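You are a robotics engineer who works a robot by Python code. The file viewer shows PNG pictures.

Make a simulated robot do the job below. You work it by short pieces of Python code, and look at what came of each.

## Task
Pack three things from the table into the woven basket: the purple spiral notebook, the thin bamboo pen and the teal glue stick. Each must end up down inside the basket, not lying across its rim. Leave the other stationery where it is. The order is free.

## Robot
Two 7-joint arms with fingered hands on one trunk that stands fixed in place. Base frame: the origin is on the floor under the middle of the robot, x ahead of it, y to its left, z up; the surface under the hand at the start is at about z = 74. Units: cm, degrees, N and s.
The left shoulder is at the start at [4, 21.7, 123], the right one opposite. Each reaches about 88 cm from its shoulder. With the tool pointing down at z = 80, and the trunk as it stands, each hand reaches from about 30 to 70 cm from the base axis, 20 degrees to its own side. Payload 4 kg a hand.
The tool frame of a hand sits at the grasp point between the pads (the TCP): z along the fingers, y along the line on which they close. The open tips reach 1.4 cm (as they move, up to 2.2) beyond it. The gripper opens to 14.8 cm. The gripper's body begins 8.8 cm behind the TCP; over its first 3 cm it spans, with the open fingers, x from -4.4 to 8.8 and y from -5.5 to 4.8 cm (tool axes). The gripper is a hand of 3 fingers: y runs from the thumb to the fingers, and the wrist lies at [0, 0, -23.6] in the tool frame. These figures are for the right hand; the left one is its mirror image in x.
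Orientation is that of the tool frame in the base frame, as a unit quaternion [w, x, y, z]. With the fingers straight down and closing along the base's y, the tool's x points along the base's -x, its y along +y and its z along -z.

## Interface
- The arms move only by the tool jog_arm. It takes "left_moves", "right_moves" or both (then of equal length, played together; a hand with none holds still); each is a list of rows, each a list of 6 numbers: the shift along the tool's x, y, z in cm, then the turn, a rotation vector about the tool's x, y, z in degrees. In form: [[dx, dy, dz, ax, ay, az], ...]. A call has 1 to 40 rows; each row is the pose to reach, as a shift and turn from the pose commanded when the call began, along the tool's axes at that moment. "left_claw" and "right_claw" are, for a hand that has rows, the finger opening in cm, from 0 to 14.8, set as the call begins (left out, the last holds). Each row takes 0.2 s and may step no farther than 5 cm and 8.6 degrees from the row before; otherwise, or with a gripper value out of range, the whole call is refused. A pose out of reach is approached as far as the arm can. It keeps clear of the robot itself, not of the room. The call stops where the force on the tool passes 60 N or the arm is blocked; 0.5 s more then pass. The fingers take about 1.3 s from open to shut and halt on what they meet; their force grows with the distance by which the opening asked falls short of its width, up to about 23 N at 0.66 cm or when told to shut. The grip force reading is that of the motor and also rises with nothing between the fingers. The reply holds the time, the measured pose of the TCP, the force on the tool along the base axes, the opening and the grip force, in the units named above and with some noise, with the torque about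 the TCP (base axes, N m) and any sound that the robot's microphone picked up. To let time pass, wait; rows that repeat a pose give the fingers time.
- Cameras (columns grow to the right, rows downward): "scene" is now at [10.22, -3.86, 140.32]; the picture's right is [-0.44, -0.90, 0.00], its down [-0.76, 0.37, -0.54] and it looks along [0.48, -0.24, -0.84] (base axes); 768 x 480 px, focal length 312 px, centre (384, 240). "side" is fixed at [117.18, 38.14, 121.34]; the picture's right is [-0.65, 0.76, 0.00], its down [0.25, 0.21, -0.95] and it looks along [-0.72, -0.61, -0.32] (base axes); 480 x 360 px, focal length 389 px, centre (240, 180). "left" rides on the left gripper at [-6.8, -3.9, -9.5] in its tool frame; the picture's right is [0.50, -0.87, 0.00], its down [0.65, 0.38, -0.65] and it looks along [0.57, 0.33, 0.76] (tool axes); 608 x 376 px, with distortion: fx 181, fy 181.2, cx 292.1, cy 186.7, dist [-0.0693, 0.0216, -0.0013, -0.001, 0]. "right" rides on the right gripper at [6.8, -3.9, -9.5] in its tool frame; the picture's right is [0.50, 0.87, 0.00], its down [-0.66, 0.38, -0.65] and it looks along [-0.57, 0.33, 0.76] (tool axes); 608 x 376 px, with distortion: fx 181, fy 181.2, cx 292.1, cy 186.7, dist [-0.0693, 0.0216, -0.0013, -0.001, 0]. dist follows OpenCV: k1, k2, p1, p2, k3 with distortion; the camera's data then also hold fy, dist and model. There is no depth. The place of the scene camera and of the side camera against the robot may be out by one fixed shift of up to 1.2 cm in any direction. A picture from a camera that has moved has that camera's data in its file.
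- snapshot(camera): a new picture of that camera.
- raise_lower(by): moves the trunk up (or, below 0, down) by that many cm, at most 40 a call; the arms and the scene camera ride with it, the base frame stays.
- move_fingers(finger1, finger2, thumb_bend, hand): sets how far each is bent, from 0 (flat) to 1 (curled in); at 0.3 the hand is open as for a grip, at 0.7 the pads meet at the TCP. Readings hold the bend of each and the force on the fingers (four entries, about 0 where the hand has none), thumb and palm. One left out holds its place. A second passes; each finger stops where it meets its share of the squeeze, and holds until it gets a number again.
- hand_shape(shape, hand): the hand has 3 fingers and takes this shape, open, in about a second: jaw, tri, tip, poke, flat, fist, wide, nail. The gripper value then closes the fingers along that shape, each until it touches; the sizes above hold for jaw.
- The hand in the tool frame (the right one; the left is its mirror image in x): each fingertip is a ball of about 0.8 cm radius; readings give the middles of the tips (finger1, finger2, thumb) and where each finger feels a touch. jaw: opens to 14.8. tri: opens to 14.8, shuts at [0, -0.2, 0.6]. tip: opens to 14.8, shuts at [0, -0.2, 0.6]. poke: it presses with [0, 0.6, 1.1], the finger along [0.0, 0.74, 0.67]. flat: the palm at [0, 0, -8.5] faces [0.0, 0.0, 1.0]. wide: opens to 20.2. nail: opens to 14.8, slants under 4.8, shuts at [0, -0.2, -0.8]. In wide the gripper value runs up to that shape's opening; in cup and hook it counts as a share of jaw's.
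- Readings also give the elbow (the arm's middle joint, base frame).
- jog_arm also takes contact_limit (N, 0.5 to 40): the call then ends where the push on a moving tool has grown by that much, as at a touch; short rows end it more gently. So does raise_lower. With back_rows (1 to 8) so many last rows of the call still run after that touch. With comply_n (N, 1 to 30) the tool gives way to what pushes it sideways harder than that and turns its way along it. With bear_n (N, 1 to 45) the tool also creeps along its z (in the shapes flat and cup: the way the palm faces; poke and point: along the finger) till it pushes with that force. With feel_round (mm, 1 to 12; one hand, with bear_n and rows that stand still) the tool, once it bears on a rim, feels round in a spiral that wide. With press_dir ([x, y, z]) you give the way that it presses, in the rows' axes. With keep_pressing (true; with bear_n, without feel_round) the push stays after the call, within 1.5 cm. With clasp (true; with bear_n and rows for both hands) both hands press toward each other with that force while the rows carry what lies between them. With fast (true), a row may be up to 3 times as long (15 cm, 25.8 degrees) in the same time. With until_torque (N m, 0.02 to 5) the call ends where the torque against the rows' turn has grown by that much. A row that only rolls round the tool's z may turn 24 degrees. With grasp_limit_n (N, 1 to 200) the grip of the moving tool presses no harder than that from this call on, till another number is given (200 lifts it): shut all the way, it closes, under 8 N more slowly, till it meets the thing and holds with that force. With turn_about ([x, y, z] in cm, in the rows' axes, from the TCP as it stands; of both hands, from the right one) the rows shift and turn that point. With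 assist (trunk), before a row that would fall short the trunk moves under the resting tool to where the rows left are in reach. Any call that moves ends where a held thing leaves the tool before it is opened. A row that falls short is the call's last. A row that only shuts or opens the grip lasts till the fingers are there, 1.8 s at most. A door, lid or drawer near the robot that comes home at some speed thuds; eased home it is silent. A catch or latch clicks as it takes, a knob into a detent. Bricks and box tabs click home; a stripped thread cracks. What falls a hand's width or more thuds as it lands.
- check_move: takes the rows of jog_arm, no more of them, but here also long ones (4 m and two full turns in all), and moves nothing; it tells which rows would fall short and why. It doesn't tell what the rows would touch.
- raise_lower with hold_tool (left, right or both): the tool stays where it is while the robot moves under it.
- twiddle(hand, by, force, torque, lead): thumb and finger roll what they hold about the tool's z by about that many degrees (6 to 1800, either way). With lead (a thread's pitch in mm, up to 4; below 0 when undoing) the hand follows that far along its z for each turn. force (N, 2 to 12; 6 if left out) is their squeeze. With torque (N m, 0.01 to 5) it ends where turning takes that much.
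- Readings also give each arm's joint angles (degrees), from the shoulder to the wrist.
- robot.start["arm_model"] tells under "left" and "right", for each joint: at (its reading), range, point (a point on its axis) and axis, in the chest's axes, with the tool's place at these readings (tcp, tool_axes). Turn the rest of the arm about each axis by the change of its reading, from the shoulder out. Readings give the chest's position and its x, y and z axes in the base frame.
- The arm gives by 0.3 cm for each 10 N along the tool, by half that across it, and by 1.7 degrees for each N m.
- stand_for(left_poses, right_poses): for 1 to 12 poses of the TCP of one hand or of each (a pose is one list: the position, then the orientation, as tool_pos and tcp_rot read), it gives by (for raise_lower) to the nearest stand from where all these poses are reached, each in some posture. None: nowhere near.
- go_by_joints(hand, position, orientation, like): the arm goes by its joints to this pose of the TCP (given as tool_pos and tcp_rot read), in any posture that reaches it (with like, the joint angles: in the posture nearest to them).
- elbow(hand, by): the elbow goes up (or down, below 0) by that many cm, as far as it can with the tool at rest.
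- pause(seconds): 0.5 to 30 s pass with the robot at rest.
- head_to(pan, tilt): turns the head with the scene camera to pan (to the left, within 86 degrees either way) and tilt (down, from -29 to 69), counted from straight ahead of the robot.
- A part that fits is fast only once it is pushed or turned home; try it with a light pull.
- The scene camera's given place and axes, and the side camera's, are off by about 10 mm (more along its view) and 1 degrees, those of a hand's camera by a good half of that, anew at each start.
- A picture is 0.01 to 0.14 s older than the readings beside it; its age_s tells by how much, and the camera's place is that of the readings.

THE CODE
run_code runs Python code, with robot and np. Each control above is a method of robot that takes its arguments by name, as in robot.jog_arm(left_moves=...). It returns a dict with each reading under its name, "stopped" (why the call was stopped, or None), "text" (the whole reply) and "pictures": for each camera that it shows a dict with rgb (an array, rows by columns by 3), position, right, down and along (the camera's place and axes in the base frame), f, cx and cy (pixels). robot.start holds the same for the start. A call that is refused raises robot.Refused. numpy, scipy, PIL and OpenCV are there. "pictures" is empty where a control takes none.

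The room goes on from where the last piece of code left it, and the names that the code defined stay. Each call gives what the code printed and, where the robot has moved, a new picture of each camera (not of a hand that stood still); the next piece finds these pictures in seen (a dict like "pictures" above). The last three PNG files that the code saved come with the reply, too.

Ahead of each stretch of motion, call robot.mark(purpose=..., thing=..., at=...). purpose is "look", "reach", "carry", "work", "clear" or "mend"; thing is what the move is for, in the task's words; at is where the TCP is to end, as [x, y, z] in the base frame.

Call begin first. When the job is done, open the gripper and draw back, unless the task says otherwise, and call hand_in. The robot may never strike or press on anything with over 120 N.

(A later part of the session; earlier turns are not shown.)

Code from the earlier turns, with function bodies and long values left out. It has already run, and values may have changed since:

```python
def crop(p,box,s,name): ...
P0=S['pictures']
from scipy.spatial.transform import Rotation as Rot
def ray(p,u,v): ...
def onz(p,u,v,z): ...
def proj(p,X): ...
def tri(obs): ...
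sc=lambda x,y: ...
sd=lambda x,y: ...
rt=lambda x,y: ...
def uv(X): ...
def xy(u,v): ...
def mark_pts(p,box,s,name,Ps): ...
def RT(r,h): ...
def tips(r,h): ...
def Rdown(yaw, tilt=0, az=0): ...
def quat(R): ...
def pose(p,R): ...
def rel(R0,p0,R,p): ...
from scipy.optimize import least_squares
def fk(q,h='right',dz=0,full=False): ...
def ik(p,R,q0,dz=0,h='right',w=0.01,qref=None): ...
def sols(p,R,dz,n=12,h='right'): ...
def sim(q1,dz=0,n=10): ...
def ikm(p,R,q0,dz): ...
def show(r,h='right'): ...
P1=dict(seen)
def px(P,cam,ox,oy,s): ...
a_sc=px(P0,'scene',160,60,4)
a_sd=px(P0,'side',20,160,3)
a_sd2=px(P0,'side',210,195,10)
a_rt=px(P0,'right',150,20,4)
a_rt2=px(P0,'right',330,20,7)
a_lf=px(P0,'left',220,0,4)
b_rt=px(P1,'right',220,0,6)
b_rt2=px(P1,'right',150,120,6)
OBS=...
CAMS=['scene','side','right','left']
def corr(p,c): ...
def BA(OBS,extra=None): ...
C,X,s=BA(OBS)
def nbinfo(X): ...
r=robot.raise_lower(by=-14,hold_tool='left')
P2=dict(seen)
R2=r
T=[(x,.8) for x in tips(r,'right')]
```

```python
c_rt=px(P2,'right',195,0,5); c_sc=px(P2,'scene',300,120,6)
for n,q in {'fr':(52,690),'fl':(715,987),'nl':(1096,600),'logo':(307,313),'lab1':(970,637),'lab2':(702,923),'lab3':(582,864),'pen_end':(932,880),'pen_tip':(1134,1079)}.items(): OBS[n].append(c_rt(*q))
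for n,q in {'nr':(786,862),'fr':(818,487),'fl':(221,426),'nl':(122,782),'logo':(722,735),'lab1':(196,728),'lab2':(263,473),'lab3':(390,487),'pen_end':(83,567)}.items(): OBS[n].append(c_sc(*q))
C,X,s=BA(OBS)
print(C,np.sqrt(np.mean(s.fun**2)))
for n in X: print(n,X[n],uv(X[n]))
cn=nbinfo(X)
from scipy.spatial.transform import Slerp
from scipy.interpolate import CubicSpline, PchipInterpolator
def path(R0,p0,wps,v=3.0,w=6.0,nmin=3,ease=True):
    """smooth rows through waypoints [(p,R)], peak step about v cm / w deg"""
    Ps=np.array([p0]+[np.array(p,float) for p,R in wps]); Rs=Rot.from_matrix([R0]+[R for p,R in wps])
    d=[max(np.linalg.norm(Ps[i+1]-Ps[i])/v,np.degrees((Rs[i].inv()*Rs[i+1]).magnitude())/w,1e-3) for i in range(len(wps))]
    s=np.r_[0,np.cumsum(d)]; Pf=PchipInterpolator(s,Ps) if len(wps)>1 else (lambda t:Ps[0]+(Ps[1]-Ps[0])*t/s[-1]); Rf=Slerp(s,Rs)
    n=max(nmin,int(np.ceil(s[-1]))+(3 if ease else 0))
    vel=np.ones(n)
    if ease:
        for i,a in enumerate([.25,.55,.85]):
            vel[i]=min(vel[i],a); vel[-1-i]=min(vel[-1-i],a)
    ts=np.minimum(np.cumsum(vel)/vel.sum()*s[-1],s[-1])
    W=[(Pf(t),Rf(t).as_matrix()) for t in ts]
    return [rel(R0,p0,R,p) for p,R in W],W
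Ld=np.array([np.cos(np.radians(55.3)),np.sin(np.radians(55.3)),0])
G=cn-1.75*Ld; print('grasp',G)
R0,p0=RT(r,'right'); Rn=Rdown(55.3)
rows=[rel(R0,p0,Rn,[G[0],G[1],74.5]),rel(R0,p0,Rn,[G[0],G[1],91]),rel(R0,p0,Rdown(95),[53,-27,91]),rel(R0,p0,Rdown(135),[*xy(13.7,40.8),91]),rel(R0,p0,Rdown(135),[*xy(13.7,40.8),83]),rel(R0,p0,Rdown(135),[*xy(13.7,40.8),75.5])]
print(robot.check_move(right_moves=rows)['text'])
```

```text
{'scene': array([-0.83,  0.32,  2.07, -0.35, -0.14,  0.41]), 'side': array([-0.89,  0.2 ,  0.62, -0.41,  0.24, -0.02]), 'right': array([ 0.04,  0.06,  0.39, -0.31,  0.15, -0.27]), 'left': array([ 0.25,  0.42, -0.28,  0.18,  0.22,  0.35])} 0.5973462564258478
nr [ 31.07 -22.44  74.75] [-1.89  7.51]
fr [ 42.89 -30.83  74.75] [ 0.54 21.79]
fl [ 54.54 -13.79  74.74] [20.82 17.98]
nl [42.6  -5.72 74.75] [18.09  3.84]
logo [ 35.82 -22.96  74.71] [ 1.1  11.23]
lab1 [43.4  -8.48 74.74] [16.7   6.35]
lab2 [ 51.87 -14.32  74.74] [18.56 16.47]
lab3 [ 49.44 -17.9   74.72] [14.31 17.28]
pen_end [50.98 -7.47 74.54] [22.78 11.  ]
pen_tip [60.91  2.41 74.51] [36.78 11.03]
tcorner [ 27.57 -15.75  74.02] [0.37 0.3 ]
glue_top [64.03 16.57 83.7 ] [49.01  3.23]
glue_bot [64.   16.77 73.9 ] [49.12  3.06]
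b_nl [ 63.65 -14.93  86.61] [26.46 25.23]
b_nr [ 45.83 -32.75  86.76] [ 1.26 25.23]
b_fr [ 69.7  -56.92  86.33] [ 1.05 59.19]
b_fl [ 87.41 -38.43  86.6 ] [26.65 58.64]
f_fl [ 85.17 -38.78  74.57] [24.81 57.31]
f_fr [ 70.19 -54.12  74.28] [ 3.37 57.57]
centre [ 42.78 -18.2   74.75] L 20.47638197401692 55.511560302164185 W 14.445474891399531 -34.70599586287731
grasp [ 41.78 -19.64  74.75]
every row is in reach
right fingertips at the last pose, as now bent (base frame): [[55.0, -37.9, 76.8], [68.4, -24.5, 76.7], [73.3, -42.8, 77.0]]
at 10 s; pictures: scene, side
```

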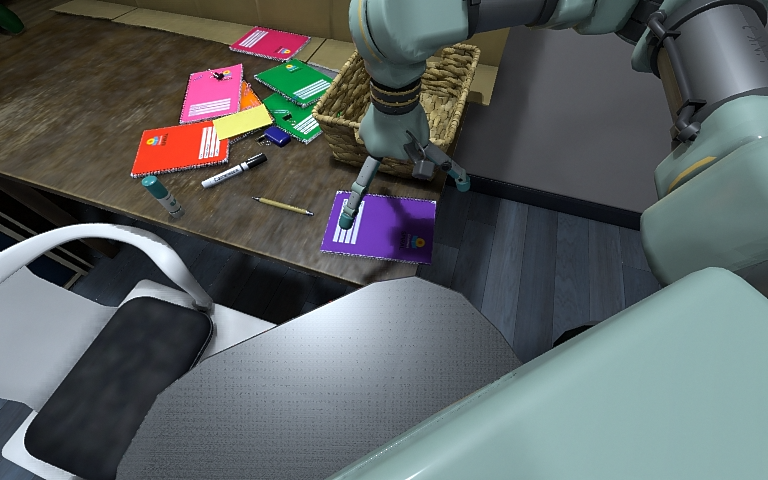

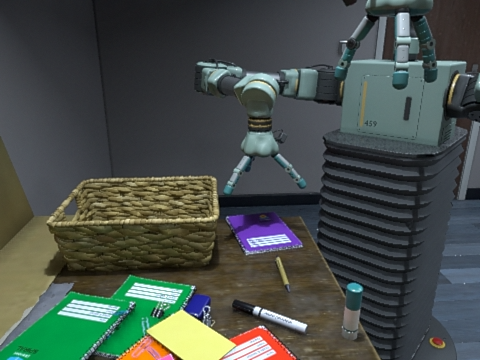

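```python
cmd=[None]
def move(wps,claw=None,v=3.0,w=6.0,nmin=3,ease=True,hold=0,start=None,**kw):
    global r
    R0,p0=start if start is not None else RT(r,'right')
    rows,W=path(R0,p0,wps,v,w,nmin,ease); rows=rows+[rows[-1]]*hold
    if claw is not None: kw['right_claw']=claw
    r=robot.jog_arm(right_moves=rows,**kw); print(len(rows),'rows'); show(r); return r
G=np.array([41.8,-19.7,0]); Rn=Rdown(55.4)
move([([G[0],G[1],76.2],Rn)],claw=18.5,v=2.2)
print(r['text'])
```

```text
8 rows
stopped: None t 11.7
  tool_pos [41.84, -19.95, 76.17]
  tcp_rot [0.001, 0.299, 0.954, -0.003]
  contact_force [-0.1, -0.5, -0.3]
  ft_torque [0.02, -0.02, -0.01]
  finger_gap 18.47
  finger_force 0.1
  shape wide
  bend [0.15, 0.15, 0.08]
  finger forces [0.0, 0.0, 0.1, 0.0, 0.1, 0.1]
  fingertips [[8.57, 4.96, -0.63], [-8.67, 5.04, -0.65], [-0.07, -10.14, -0.62]]
  joint angles [83.2, 45.0, -98.4, 119.4, 108.5, -97.6, 50.2]
  elbow [31.74, -45.46, 105.03]
  chest [0.47, -0.07, 108.68] []
time: 11.7
left_tool_pos: [52.78, 14.4, 116.14]
left_tcp_rot: [-0.001, 0.0, 1.0, 0.001]
left_contact_force: [0.0, 0.0, 0.2]
left_ft_torque: [0.0, -0.02, -0.02]
left_finger_gap: 14.78
left_finger_force: 0.0
left_shape: jaw
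left_bend: [0.3, 0.3, 0.3]
left_finger forces: [0.0, 0.0, 0.0, 0.0, 0.0, 0.1]
left_fingertips: [[-7.12, 4.07, 0.61], [7.07, 4.09, 0.64], [-0.04, -8.19, 0.68]]
left_joint angles: [128.5, 19.7, -101.9, 64.2, -109.4, 136.5, -95.9]
left_elbow: [32.13, 31.48, 130.25]
right_tool_pos: [41.84, -19.95, 76.17]
right_tcp_rot: [0.001, 0.299, 0.954, -0.003]
right_contact_force: [-0.1, -0.5, -0.3]
right_ft_torque: [0.02, -0.02, -0.01]
right_finger_gap: 18.47
right_finger_force: 0.1
right_shape: wide
right_bend: [0.15, 0.15, 0.08]
right_finger forces: [0.0, 0.0, 0.1, 0.0, 0.1, 0.1]
right_fingertips: [[8.57, 4.96, -0.63], [-8.67, 5.04, -0.65], [-0.07, -10.14, -0.62]]
right_joint angles: [83.2, 45.0, -98.4, 119.4, 108.5, -97.6, 50.2]
right_elbow: [31.74, -45.46, 105.03]
right joints allow a turn about the tool's z of: [130.0, -250.0]
trunk travel left (down, up): [-25.4, 25.2]
chest position: [0.47, -0.07, 108.68]
chest axes: [[1.0, 0.0, -0.0046], [0.0, 1.0, 0.0006], [0.0046, -0.0006, 1.0]]
head pan, tilt: [-26.3, 57.2]
at 12 s; pictures: scene, right, side
```

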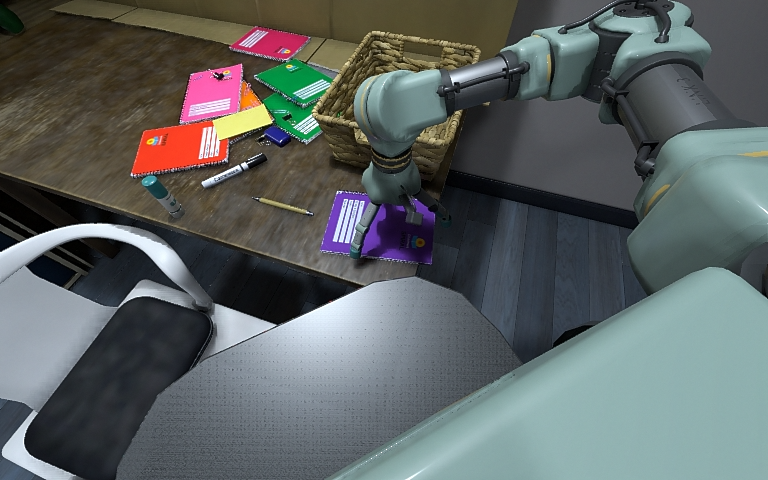

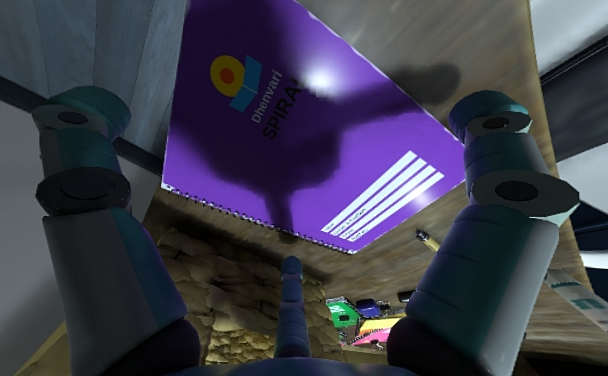

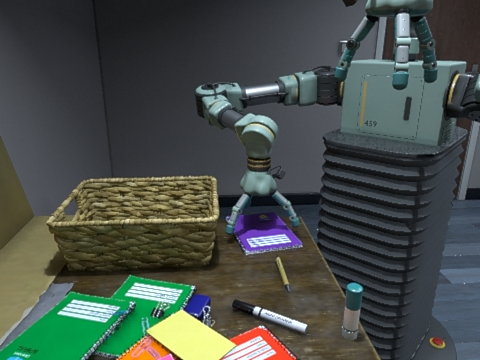

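```python
P3=dict(seen); R3=r
T=[(x,.8) for x in tips(r,'right')]
Td=[(np.r_[x[:2],74.75],.8) for x,_ in T]
N=[(X[n],.1) for n in ['nr','fr','fl','nl','logo','lab1','lab2','lab3','pen_end']]
mark_pts(corr(P3['right'],C['right']),(0,0,608,376),2,'a.png',T+Td+N)
mark_pts(corr(P3['side'],C['side']),(210,185,320,265),10,'b.png',T+N)
mark_pts(corr(P3['scene'],C['scene']),(310,170,470,280),7,'c.png',T+N)
Wd=np.array([Ld[1],-Ld[0],0])
for x,_ in T: print((x-cn)@Wd,(x-cn)@Ld,x[2])
```

```text
-8.335015931402202 3.004463356202606 76.74280924877468
8.904909605610191 3.053503233416762 76.82625125684449
0.2774551211198688 -12.110931249519291 76.84224909382138
at 12 s; pictures: a.png, b.png, c.png
```

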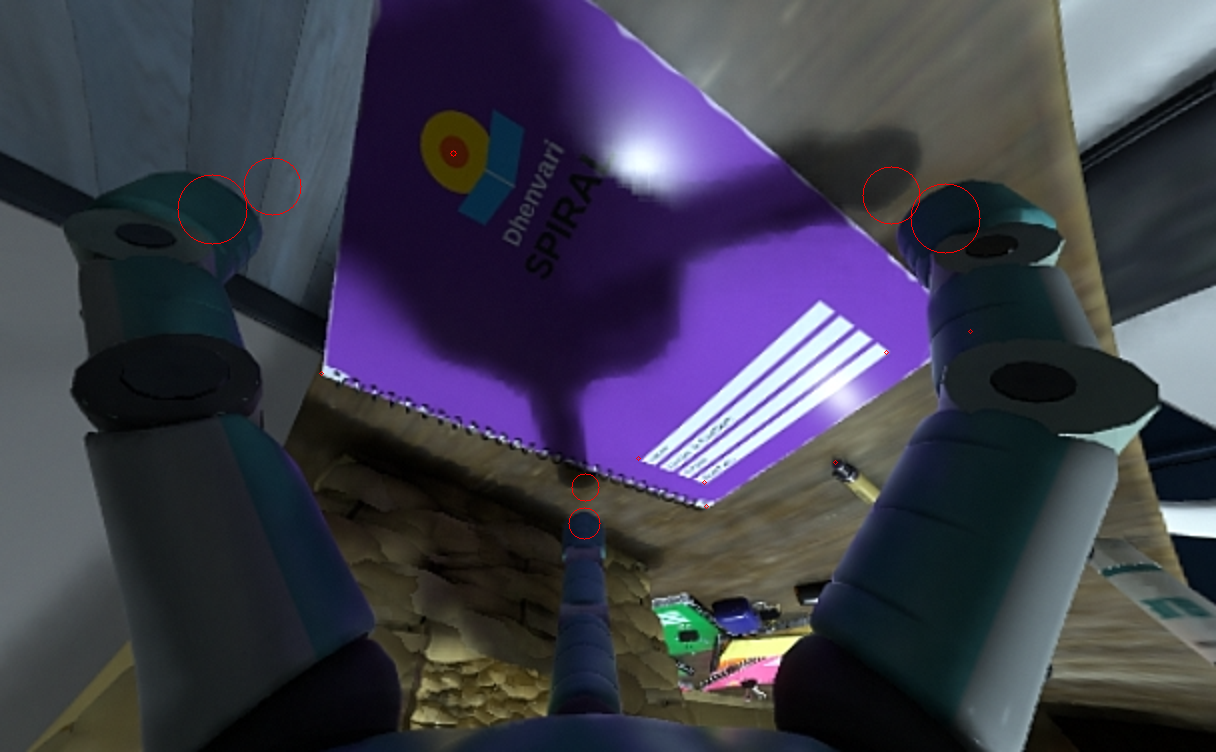

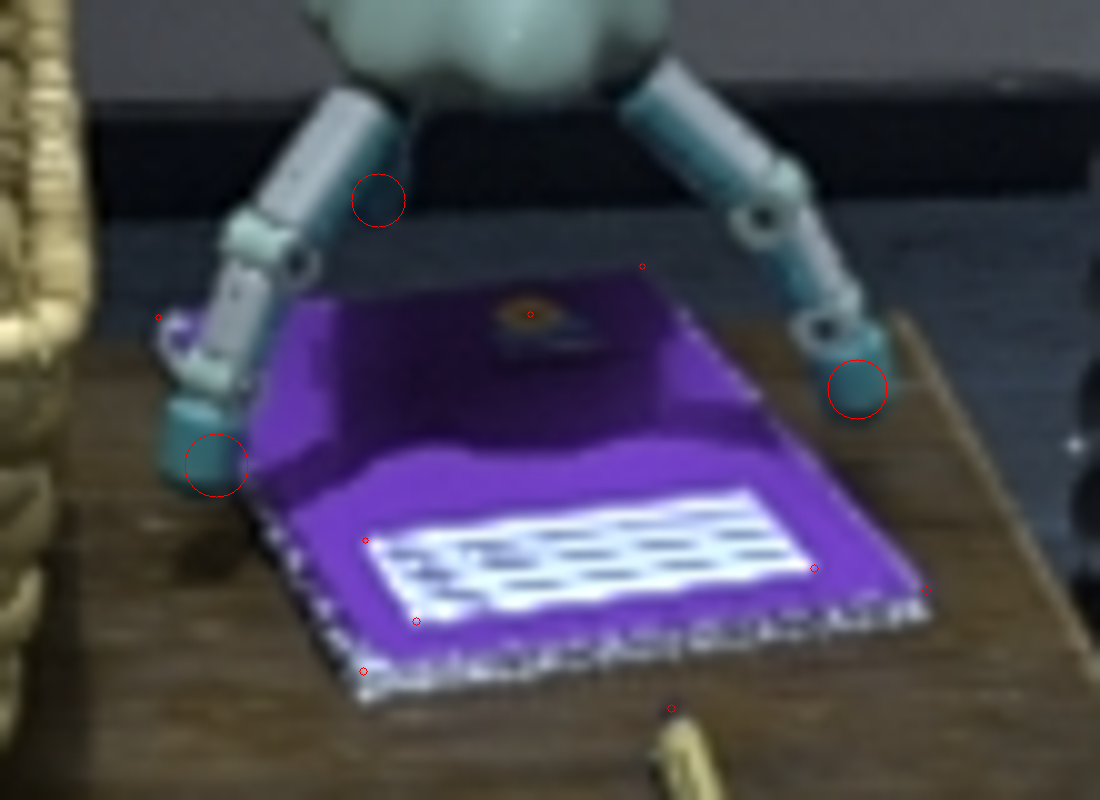

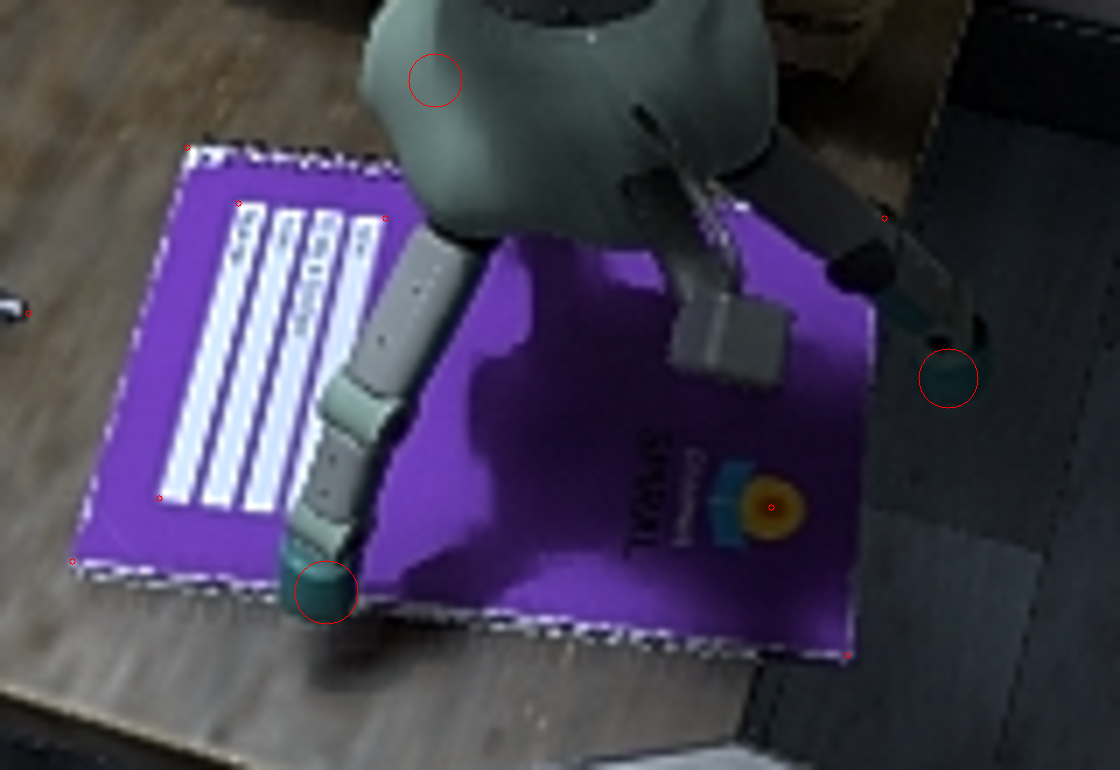

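```python
move([([41.79,-19.68,75.2],Rn),([41.79,-19.68,73.6],Rn)],v=0.3,ease=False,contact_limit=2.5)
print(r['text'][-900:])
```

```text
9 rows
stopped: stopped in row 9 (right hand): the force on the tool changed by as much as was asked; the commanded pose now lies on the row's line, as far along as the tool got t 14.2
  tool_pos [41.75, -19.44, 74.15]
  tcp_rot [0.001, 0.296, 0.955, 0.003]
  contact_force [-0.4, 0.0, -0.1]
  ft_torque [0.03, 0.0, 0.0]
  finger_gap 18.6
  finger_force 0.1
  shape wide
  bend [0.13, 0.13, 0.09]
  finger forces [0.2, 0.2, 0.1, 0.1, 0.0, 0.0]
  fingertips [[8.82, 5.07, -0.67], [-8.85, 5.15, -0.71], [-0.07, -10.14, -0.62]]
  joint angles [80.0, 44.6, -98.3, 118.5, 104.8, -95.6, 48.9]
  elbow [31.49, -44.87, 103.53]
  chest [0.48, -0.07, 108.68] []
_pos: [41.75, -19.44, 74.15]
right_tcp_rot: [0.001, 0.296, 0.955, 0.003]
right_contact_force: [-0.4, 0.0, -0.1]
right_ft_torque: [0.03, 0.0, 0.0]
right_finger_gap: 18.6
right_finger_force: 0.1
right_shape: wide
right_bend: [0.13, 0.13, 0.09]
right_finger forces: [0.2, 0.2, 0.1, 0.1, 0.0, 0.0]
right_fingertips: [[8.82, 5.07, -0.67], [-8.85, 5.15, -0.71], [-0.07, -10.14, -0.62]]
right_joint angles: [80.0, 44.6, -98.3, 118.5, 104.8, -95.6, 48.9]
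right_elbow: [31.49, -44.87, 103.53]
right joints allow a turn about the tool's z of: [130.0, -230.0]
trunk travel left (down, up): [-25.7, 24.9]
chest position: [0.48, -0.07, 108.68]
chest axes: [[1.0, 0.0, -0.0047], [0.0, 1.0, 0.0006], [0.0047, -0.0006, 1.0]]
head pan, tilt: [-26.3, 57.2]
stopped in row 9 (right hand): the force on the tool changed by as much as was asked; the commanded pose now lies on the row's line, as far along as the tool got
at 14 s; pictures: scene, right, side
```

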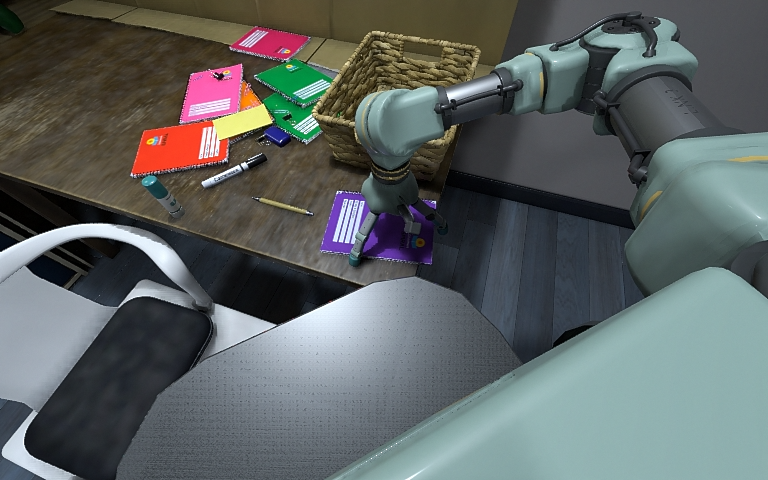

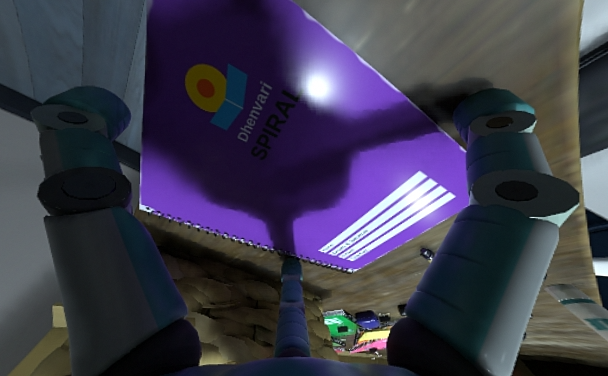

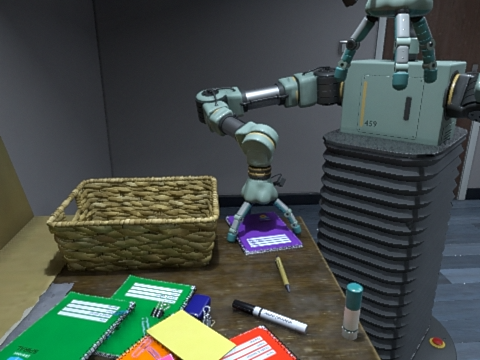

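```python
move([([41.79,-19.6,74.53],Rn)],nmin=1,ease=False,hold=4,claw=0,grasp_limit_n=7)
print(r['text'][-400:])
```

```text
5 rows
stopped: None t 15.8
  tool_pos [41.69, -19.71, 74.66]
  tcp_rot [0.002, 0.299, 0.954, -0.002]
  contact_force [0.5, 0.3, 2.9]
  ft_torque [0.05, -0.11, 0.07]
  finger_gap 16.92
  finger_force 7.1
  shape wide
  bend [0.21, 0.21, 0.16]
  finger forces [6.8, 6.7, 0.0, 0.1, 4.4, 0.0]
  fingertips [[8.18, 4.47, -0.11], [-8.07, 4.6, -0.12], [-0.01, -8.96, 0.08]]
  joint angles [80.9, 44.6, -98.5, 118.6, 105.8, -96.2, 49.5]
  elbow [31.75, -45.41, 103.64]
  chest [0.43, -0.06, 108.69] [('right_touch', [[7.64, 4.51, -0.12], [-7.57, 4.57, 0.17], [0.06, -8.31, -0.05]])]
-7.57, 4.57, 0.17], [0.06, -8.31, -0.05]]
right_joint angles: [80.9, 44.6, -98.5, 118.6, 105.8, -96.2, 49.5]
right_elbow: [31.75, -45.41, 103.64]
right joints allow a turn about the tool's z of: [130.0, -230.0]
trunk travel left (down, up): [-25.7, 24.9]
chest position: [0.43, -0.06, 108.69]
chest axes: [[1.0, 0.0, -0.0042], [0.0, 1.0, 0.0005], [0.0042, -0.0005, 1.0]]
head pan, tilt: [-26.3, 57.2]
at 16 s; pictures: scene, right, side
```

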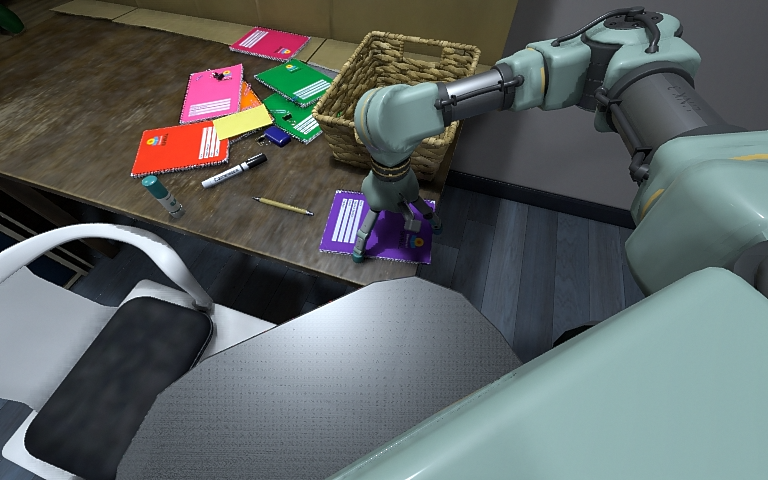

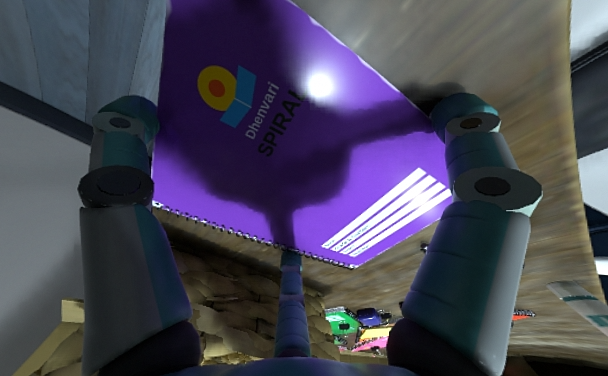

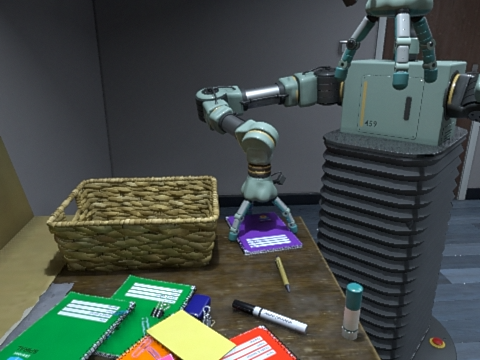

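```python
robot.mark(purpose='carry',thing='purple spiral notebook',at=[*[float(a) for a in xy(13.8,41)],76.0])
rows=[[0,0,0,0,0,0]]+[[0,0,-d,0,0,0] for d in (0.2,0.6,1.2,1.9,2.6,3.0)]
r=robot.jog_arm(right_moves=rows,right_claw=0,grasp_limit_n=12); show(r)
```

```text
stopped: stopped in row 7 (right hand): the held thing left the tool; the commanded pose is now the measured one t 17.7
  tool_pos [41.82, -19.71, 76.44]
  tcp_rot [0.0, 0.301, 0.954, -0.001]
  contact_force [-0.3, 0.5, 3.1]
  ft_torque [0.11, 0.01, 0.01]
  finger_gap 13.3
  finger_force 10.1
  shape wide
  bend [0.38, 0.4, 0.35]
  finger forces [1.8, 0.4, 0.0, 0.0, 0.0, 0.0]
  fingertips [[5.74, 3.3, 1.0], [-5.38, 3.09, 0.95], [0.01, -6.66, 0.81]]
  joint angles [83.8, 45.0, -98.5, 119.6, 109.1, -97.4, 50.4]
  elbow [31.78, -45.62, 105.34]
  chest [0.45, -0.07, 108.69] [('right_touch', [[6.09, 3.49, 1.81], [-5.7, 3.38, 1.81], None])]
at 18 s; pictures: scene, right, side
```

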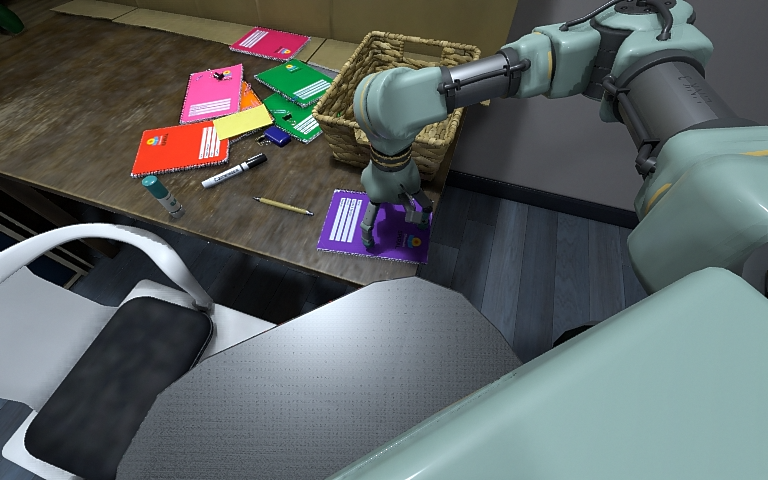

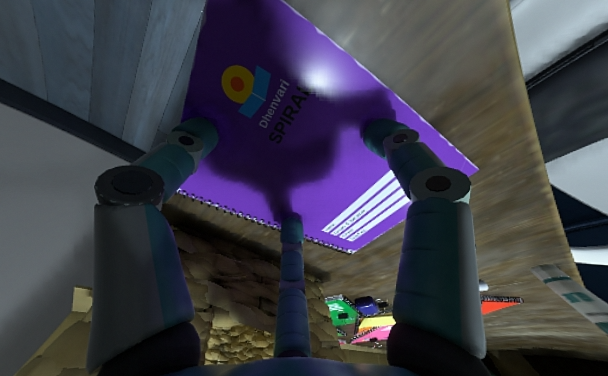

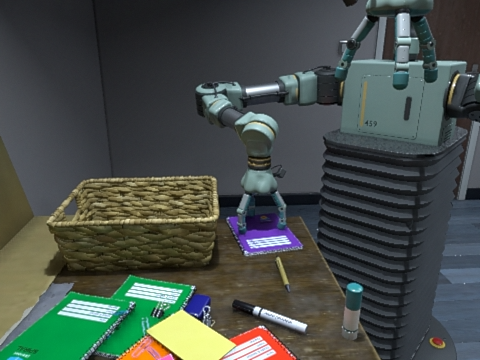

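```python
P4=dict(seen); R4=r
crop(P4['right'],(140,0,500,270),4,'a.png')
crop(P4['scene'],(290,170,450,280),7,'b.png')
def Rfwd(head,pitch=0,roll=0):
    # tool z heading 'head', pitched down by 'pitch'; tool y up (thumb below)
    return Rdown(head,90-pitch,head)@Rot.from_euler('z',roll,degrees=True).as_matrix()
print(Rfwd(55))
q=np.array(r['right_joint angles'])
def P3d(u,v,z): return np.array([*xy(u,v),z])
seq=[('drag',[38,-25.2,76.3],Rdown(55)),('up',[35,-29.5,80],Rfwd(55,70)),('m',[30,-35,79],Rfwd(55,35)),('pre',[28.8,-34,74.9],Rfwd(55,0)),('pinch',[34.5,-28.3,74.9],Rfwd(55,0)),('lift',[34.5,-28.3,91],Rfwd(55,0)),
('m',[44,-24,95],Rfwd(20,0)),('m',[54,-25,96],Rfwd(-20,10)),('over',P3d(13.8,38,96),Rfwd(-45,25)),('in',P3d(13.8,44,86.8),Rfwd(-45,45)),('rel',P3d(13.8,40,82.5),Rfwd(-45,45)),('out',P3d(13.8,36,96),Rfwd(-45,55)),
('m',[58,-15,93],Rdown(-45)),('pen',[55.9,-2.5,74.5],Rdown(-45))]
for k,p,R in seq:
    q,e,ea=ikm(np.array(p,float),R,q,-14.1); print('  ',k,q.round(),round(e,2),round(ea,1),[x.round() for x in np.array(fk(q,'right',-14.1,True)[2])[[3,5]]])
```

```text
[[-0.82  0.    0.57]
 [ 0.57  0.    0.82]
 [-0.    1.   -0.  ]]
   drag [ 79.  56. -95. 126. 107. -99.  47.] 0.0 0.0 [array([ 26., -50., 104.]), array([ 38., -25., 100.])]
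   up [ 73.  81. -87. 136.  98. -74.  22.] 0.0 0.0 [array([ 13., -57., 106.]), array([ 30., -36., 102.])]
   m [  99.  109. -131.  123.  140.  -36.  -72.] 0.01 0.0 [array([ -5., -57., 105.]), array([ 19., -51.,  93.])]
   pre [ 147.  146. -146.   99.  159.  -92.  -66.] 3.17 3.6 [array([-10., -43.,  83.]), array([ 15., -56.,  79.])]
   pinch [ 151.  146. -146.  109.  148.  -85.  -56.] 7.74 7.3 [array([ -8., -43.,  82.]), array([ 18., -53.,  83.])]
   lift [ 156.  144. -146.  125.  142.  -70.  -43.] 0.02 0.0 [array([ -5., -45.,  82.]), array([ 21., -48.,  91.])]
   m [ 166.  146. -146.  143.   89.  -57.    3.] 7.13 7.5 [array([ -1., -43.,  80.]), array([ 20., -41.,  98.])]
   m [ 169.  146. -146.  143.   61.  -66.   31.] 17.64 23.2 [array([  1., -43.,  80.]), array([ 21., -41.,  99.])]
   over [ 100.   36. -111.  104.   79. -126.  158.] 0.01 0.0 [array([ 35., -41., 113.]), array([ 49., -18., 106.])]
   in [  87.   39.  -95.   83.   75. -101.  126.] 0.0 0.0 [array([ 34., -42., 107.]), array([ 56., -25., 103.])]
   rel [  78.   39.  -88.   89.   71. -110.  134.] 0.0 0.0 [array([ 34., -42., 103.]), array([ 53., -23.,  99.])]
   out [ 102.   39.  -98.   92.  103. -116.  135.] 0.0 0.0 [array([ 34., -42., 115.]), array([ 53., -22., 115.])]
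   m [ 101.   25.  -95.   75.  137. -112.  131.] 0.0 0.0 [array([ 38., -34., 115.]), array([ 58., -15., 117.])]
   pen [ 82.  10. -97.  70. 114. -95. 135.] 0.0 0.0 [array([ 40., -25., 103.]), array([56., -2., 98.])]
at 18 s; pictures: a.png, b.png
```

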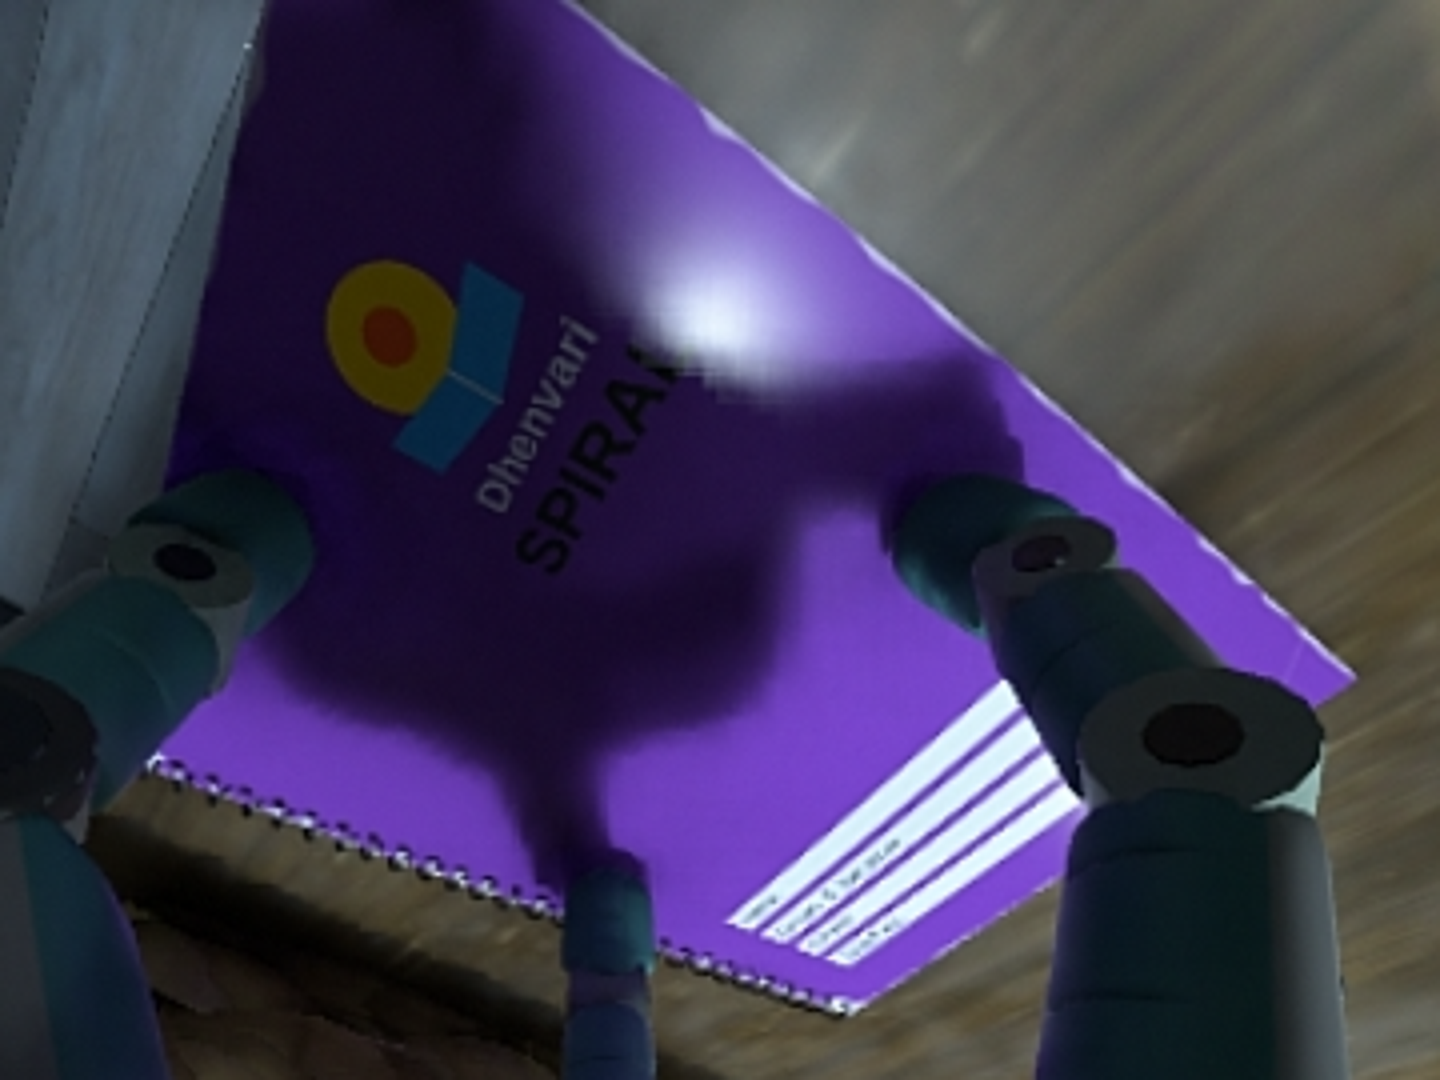

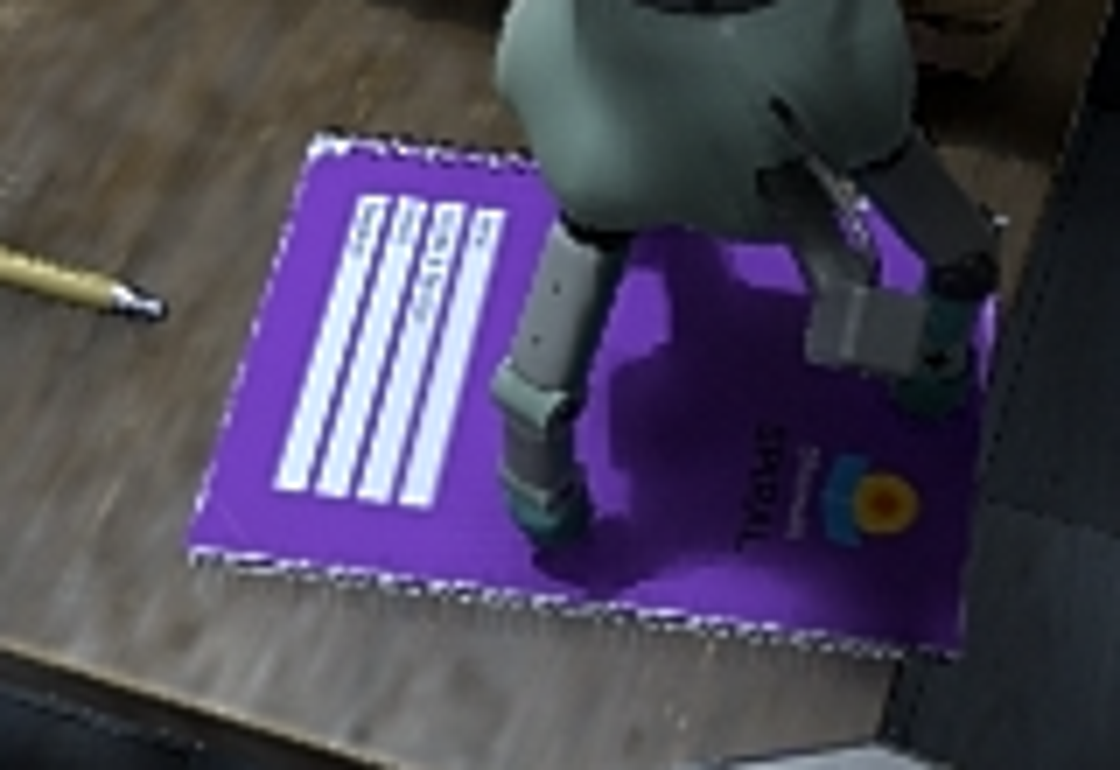

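```python
NBn=['nr','fr','fl','nl','logo','lab1','lab2','lab3']
a55=np.radians(55.4); Rn0=Rot.from_euler('z',a55).as_matrix()
NB={n:Rn0.T@(X[n]-cn) for n in NBn}
def fitnb(obs,x0=None,full=False):
    def pose_(x): return Rot.from_euler('ZYX',[x[3],x[4],x[5]],degrees=True).as_matrix(),x[:3]
    def f(x):
        R,t=pose_(x); res=[]
        for n,(cam,p,u,v) in obs: res+=list(proj(corr(p,C[cam]),t+R@NB[n])-[u,v])
        if not full: res+=[(x[2]-74.77)*20,x[4]*5,x[5]*5]
        return res
    s=least_squares(f,x0 if x0 is not None else np.r_[cn,55.4,0,0],loss='soft_l1'); print('nb fit',s.x,'uv',uv(s.x),'rms',np.sqrt(np.mean(np.square(s.fun))))
    return pose_(s.x)
d_rt=px(P4,'right',140,0,4); d_sc=px(P4,'scene',290,170,7)
Rb,tb=fitnb([('logo',d_rt(389,336)),('nl',d_rt(1357,677)),('fl',d_rt(852,1016)),('lab2',d_rt(848,966)),('lab3',d_rt(724,920)),('logo',d_sc(885,503)),('nl',d_sc(187,550)),('nr',d_sc(960,652)),('fl',d_sc(316,133)),('lab1',d_sc(273,488))])
crop(P4['side'],(210,165,320,265),10,'a.png')
R0,p0=RT(r,'right')
hd=55
seq=[([37.6,-25.8,76.4],Rdown(55)),([37,-27,81],Rdown(55)),([33,-32,81],Rfwd(hd,55)),([29.5,-35.5,77],Rfwd(hd,20)),([29.5,-35.5,74.9],Rfwd(hd,0)),([34.5,-28.3,74.9],Rfwd(hd,0)),([36,-28.3,93],Rfwd(hd,0)),
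([50,-27,98],Rfwd(30,0)),([62,-31,98],Rfwd(-5,5)),(P3d(13.8,42,98),Rfwd(-45,20)),(P3d(13.8,44,86.8),Rfwd(-45,45)),(P3d(13.8,40,82.5),Rfwd(-45,45)),(P3d(13.8,36,96),Rfwd(-45,55)),([58,-15,93],Rdown(-45)),([55.9,-2.5,74.5],Rdown(-45))]
print(robot.check_move(right_moves=[rel(R0,p0,R,p) for p,R in seq])['text'])
for q in sols([34.5,-28.3,74.9],Rfwd(55,0),-14.1,20): print('  ',q.round(),fk(q,'right',-14.1,True)[2][3].round())
```

```text
nb fit [ 43.21 -17.62  74.75  54.53   0.03  -0.04] uv [10.11 12.68] rms 0.4858738847385855
right hand would fall short: row 14, 15 (row 14: the arm would meet the robot's body; short by 13.7 cm and 31.0 degrees; another posture of the arm reaches the last pose; with assist the robot looks for a place from which the rows are in reach)
right fingertips at the last pose, as now bent (base frame): [[57.3, -2.1, 73.9], [55.4, -4.2, 73.9], [54.6, -1.2, 73.9]]
   [-27.  54.  -5. 101. -32.  55.  41.] [ -3. -51.  88.]
   [-20.  67. -26. 101.  -5.  53.  18.] [  1. -55.  93.]
   [-28.  50.  -1. 101. -40.  57.  47.] [ -4. -50.  87.]
   [-24.  33.  17. 101. 150. -74. -76.] [ -6. -42.  80.]
   [ -14.   14.   36.  101.  142. -104.  -50.] [ -2. -32.  74.]
   [  62.   72. -135.  101. -107.  -76. -163.] [ 14. -56. 101.]
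   [ 23.  76. -86. 101.  21.  64. -10.] [  9. -56.  98.]
   [-27.  54.  -6. 101. -31.  55.  41.] [ -3. -51.  88.]
   [-22.  65. -22. 101.  -9.  53.  22.] [  0. -54.  92.]
   [-17.  17.  33. 101. 142. -98. -55.] [ -3. -34.  75.]
   [  -7.   73.  -47.  101. -141.  -57. -145.] [  4. -56.  96.]
   [ 19.  76. -80. 101.  19.  63.  -8.] [  8. -56.  98.]
   [  58.   74. -129.  101. -110.  -73. -162.] [ 14. -56. 100.]
   [  37.   76. -102.  101. -120.  -67. -158.] [ 10. -56.  99.]
   [-18.  68. -31. 101.  -2.  54.  15.] [  2. -55.  94.]
   [-24.  63. -18. 101. -14.  53.  26.] [ -1. -54.  92.]
at 20 s; pictures: scene, right, side, a.png
```

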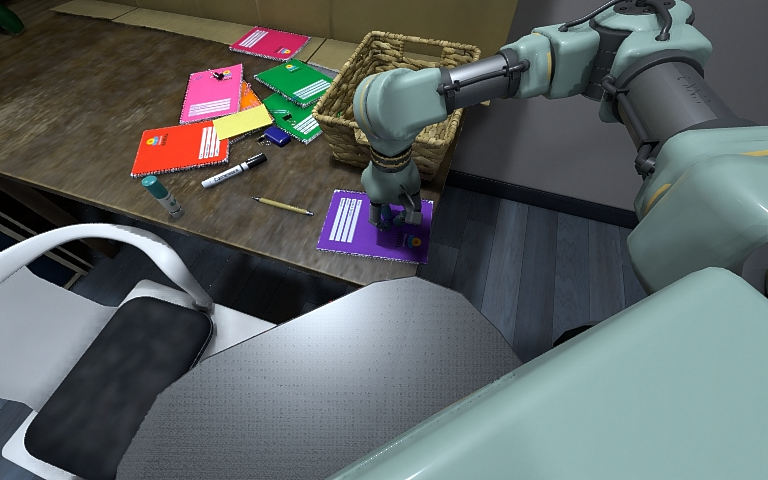

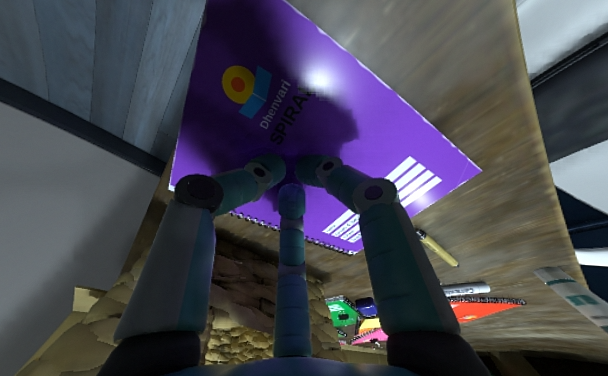

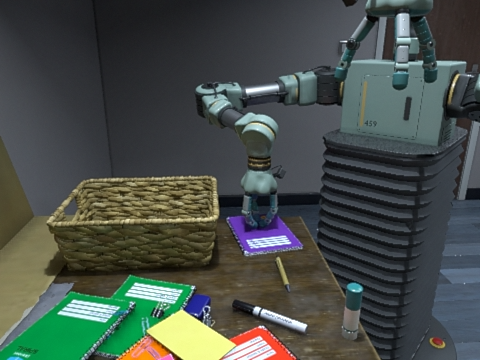

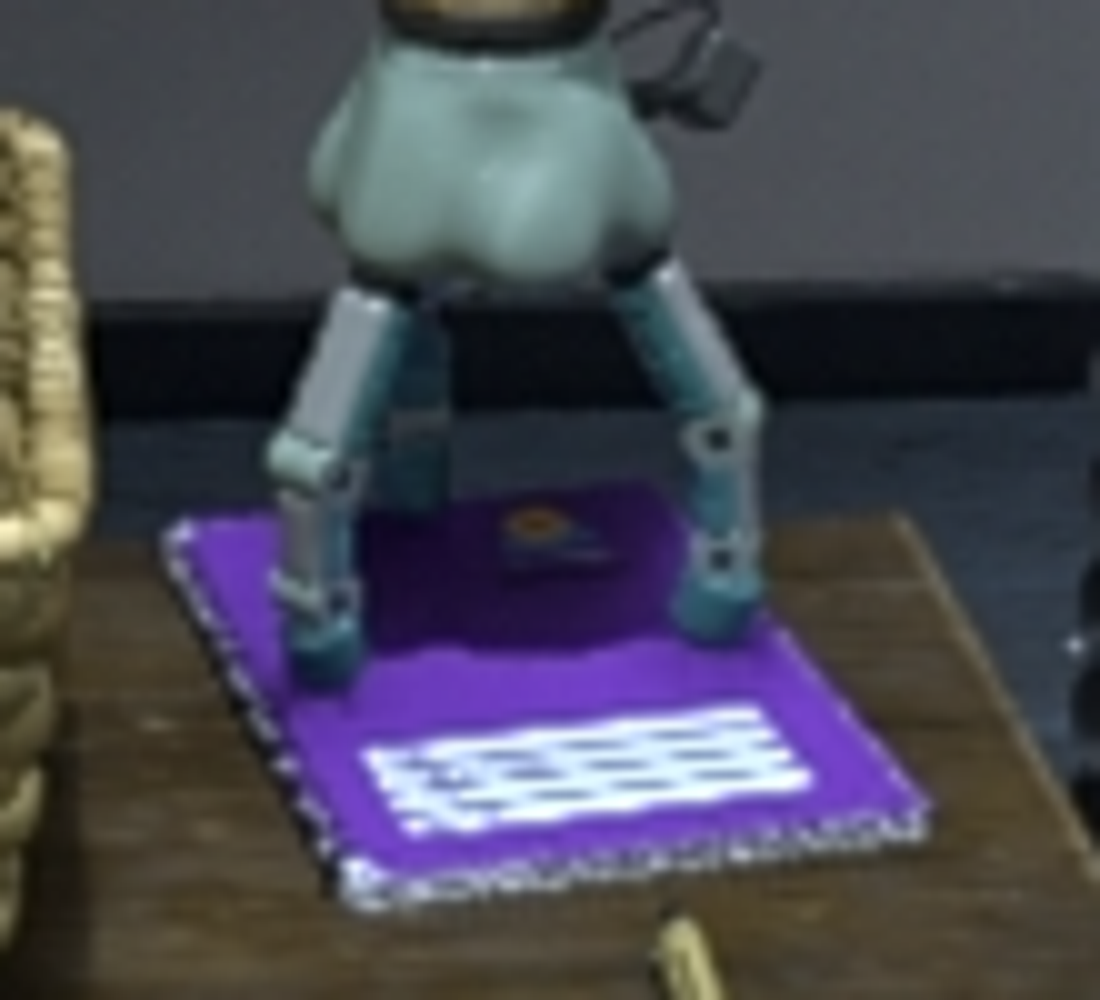

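```python
P5=dict(seen)
crop(P5['side'],(225,165,300,245),13,'a.png')
crop(P5['right'],(100,120,480,376),3,'b.png')
ps=corr(P4['side'],C['side'])
# finger1 joints in its radial plane, from side pictures
def inplane(p,u,v,R,t,ang):
    e=R@np.array([np.cos(np.radians(ang)),np.sin(np.radians(ang)),0]); n=np.cross(e,R[:,2]); o,d=ray(p,u,v); Xp=o+d*((t-o)@n)/(d@n); return np.array([(Xp-t)@e,(Xp-t)@R[:,2]])
for nm,P,rr,ox,oy,pts_ in [('wide',P2,R2,210,125,[(640,300),(795,430),(880,535),(935,600)]),('18.5',P3,R3,210,185,[(640,70),(775,200),(835,315),(858,390)]),('13.3',P4,R4,210,165,[(635,265),(730,425),(728,545),(712,612)])]:
    R,t=RT(rr,'right'); J=np.array([inplane(corr(P['side'],C['side']),ox+x/10-.5,oy+y/10-.5,R,t,30) for x,y in pts_]); d=np.diff(J,axis=0)
    print(nm,J.tolist(),np.linalg.norm(d,axis=1),np.degrees(np.arctan2(d[:,0],d[:,1])))
```

```text
wide [[3.3212632344721196, -8.732433011696013], [7.335553653830578, -5.640220370534656], [9.579307454729339, -3.0547763643824317], [11.034557574453183, -1.451661666472513]] [5.07 3.42 2.17] [52.39 40.95 42.23]
18.5 [[3.848817129424614, -8.906425136185451], [7.492983668748666, -5.6955032042007305], [9.201477495759896, -2.6533168787797172], [9.909703844091515, -0.5946589251539883]] [4.86 3.49 2.18] [48.62 29.32 18.98]
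13.3 [[3.5420867956646775, -8.77708600032106], [6.169475957953407, -4.605974898266032], [6.250942470677055, -1.1978740712606506], [5.903232274756246, 0.7892150234967041]] [4.93 3.41 2.02] [32.21  1.37 -9.93]
at 20 s; pictures: a.png, b.png
```

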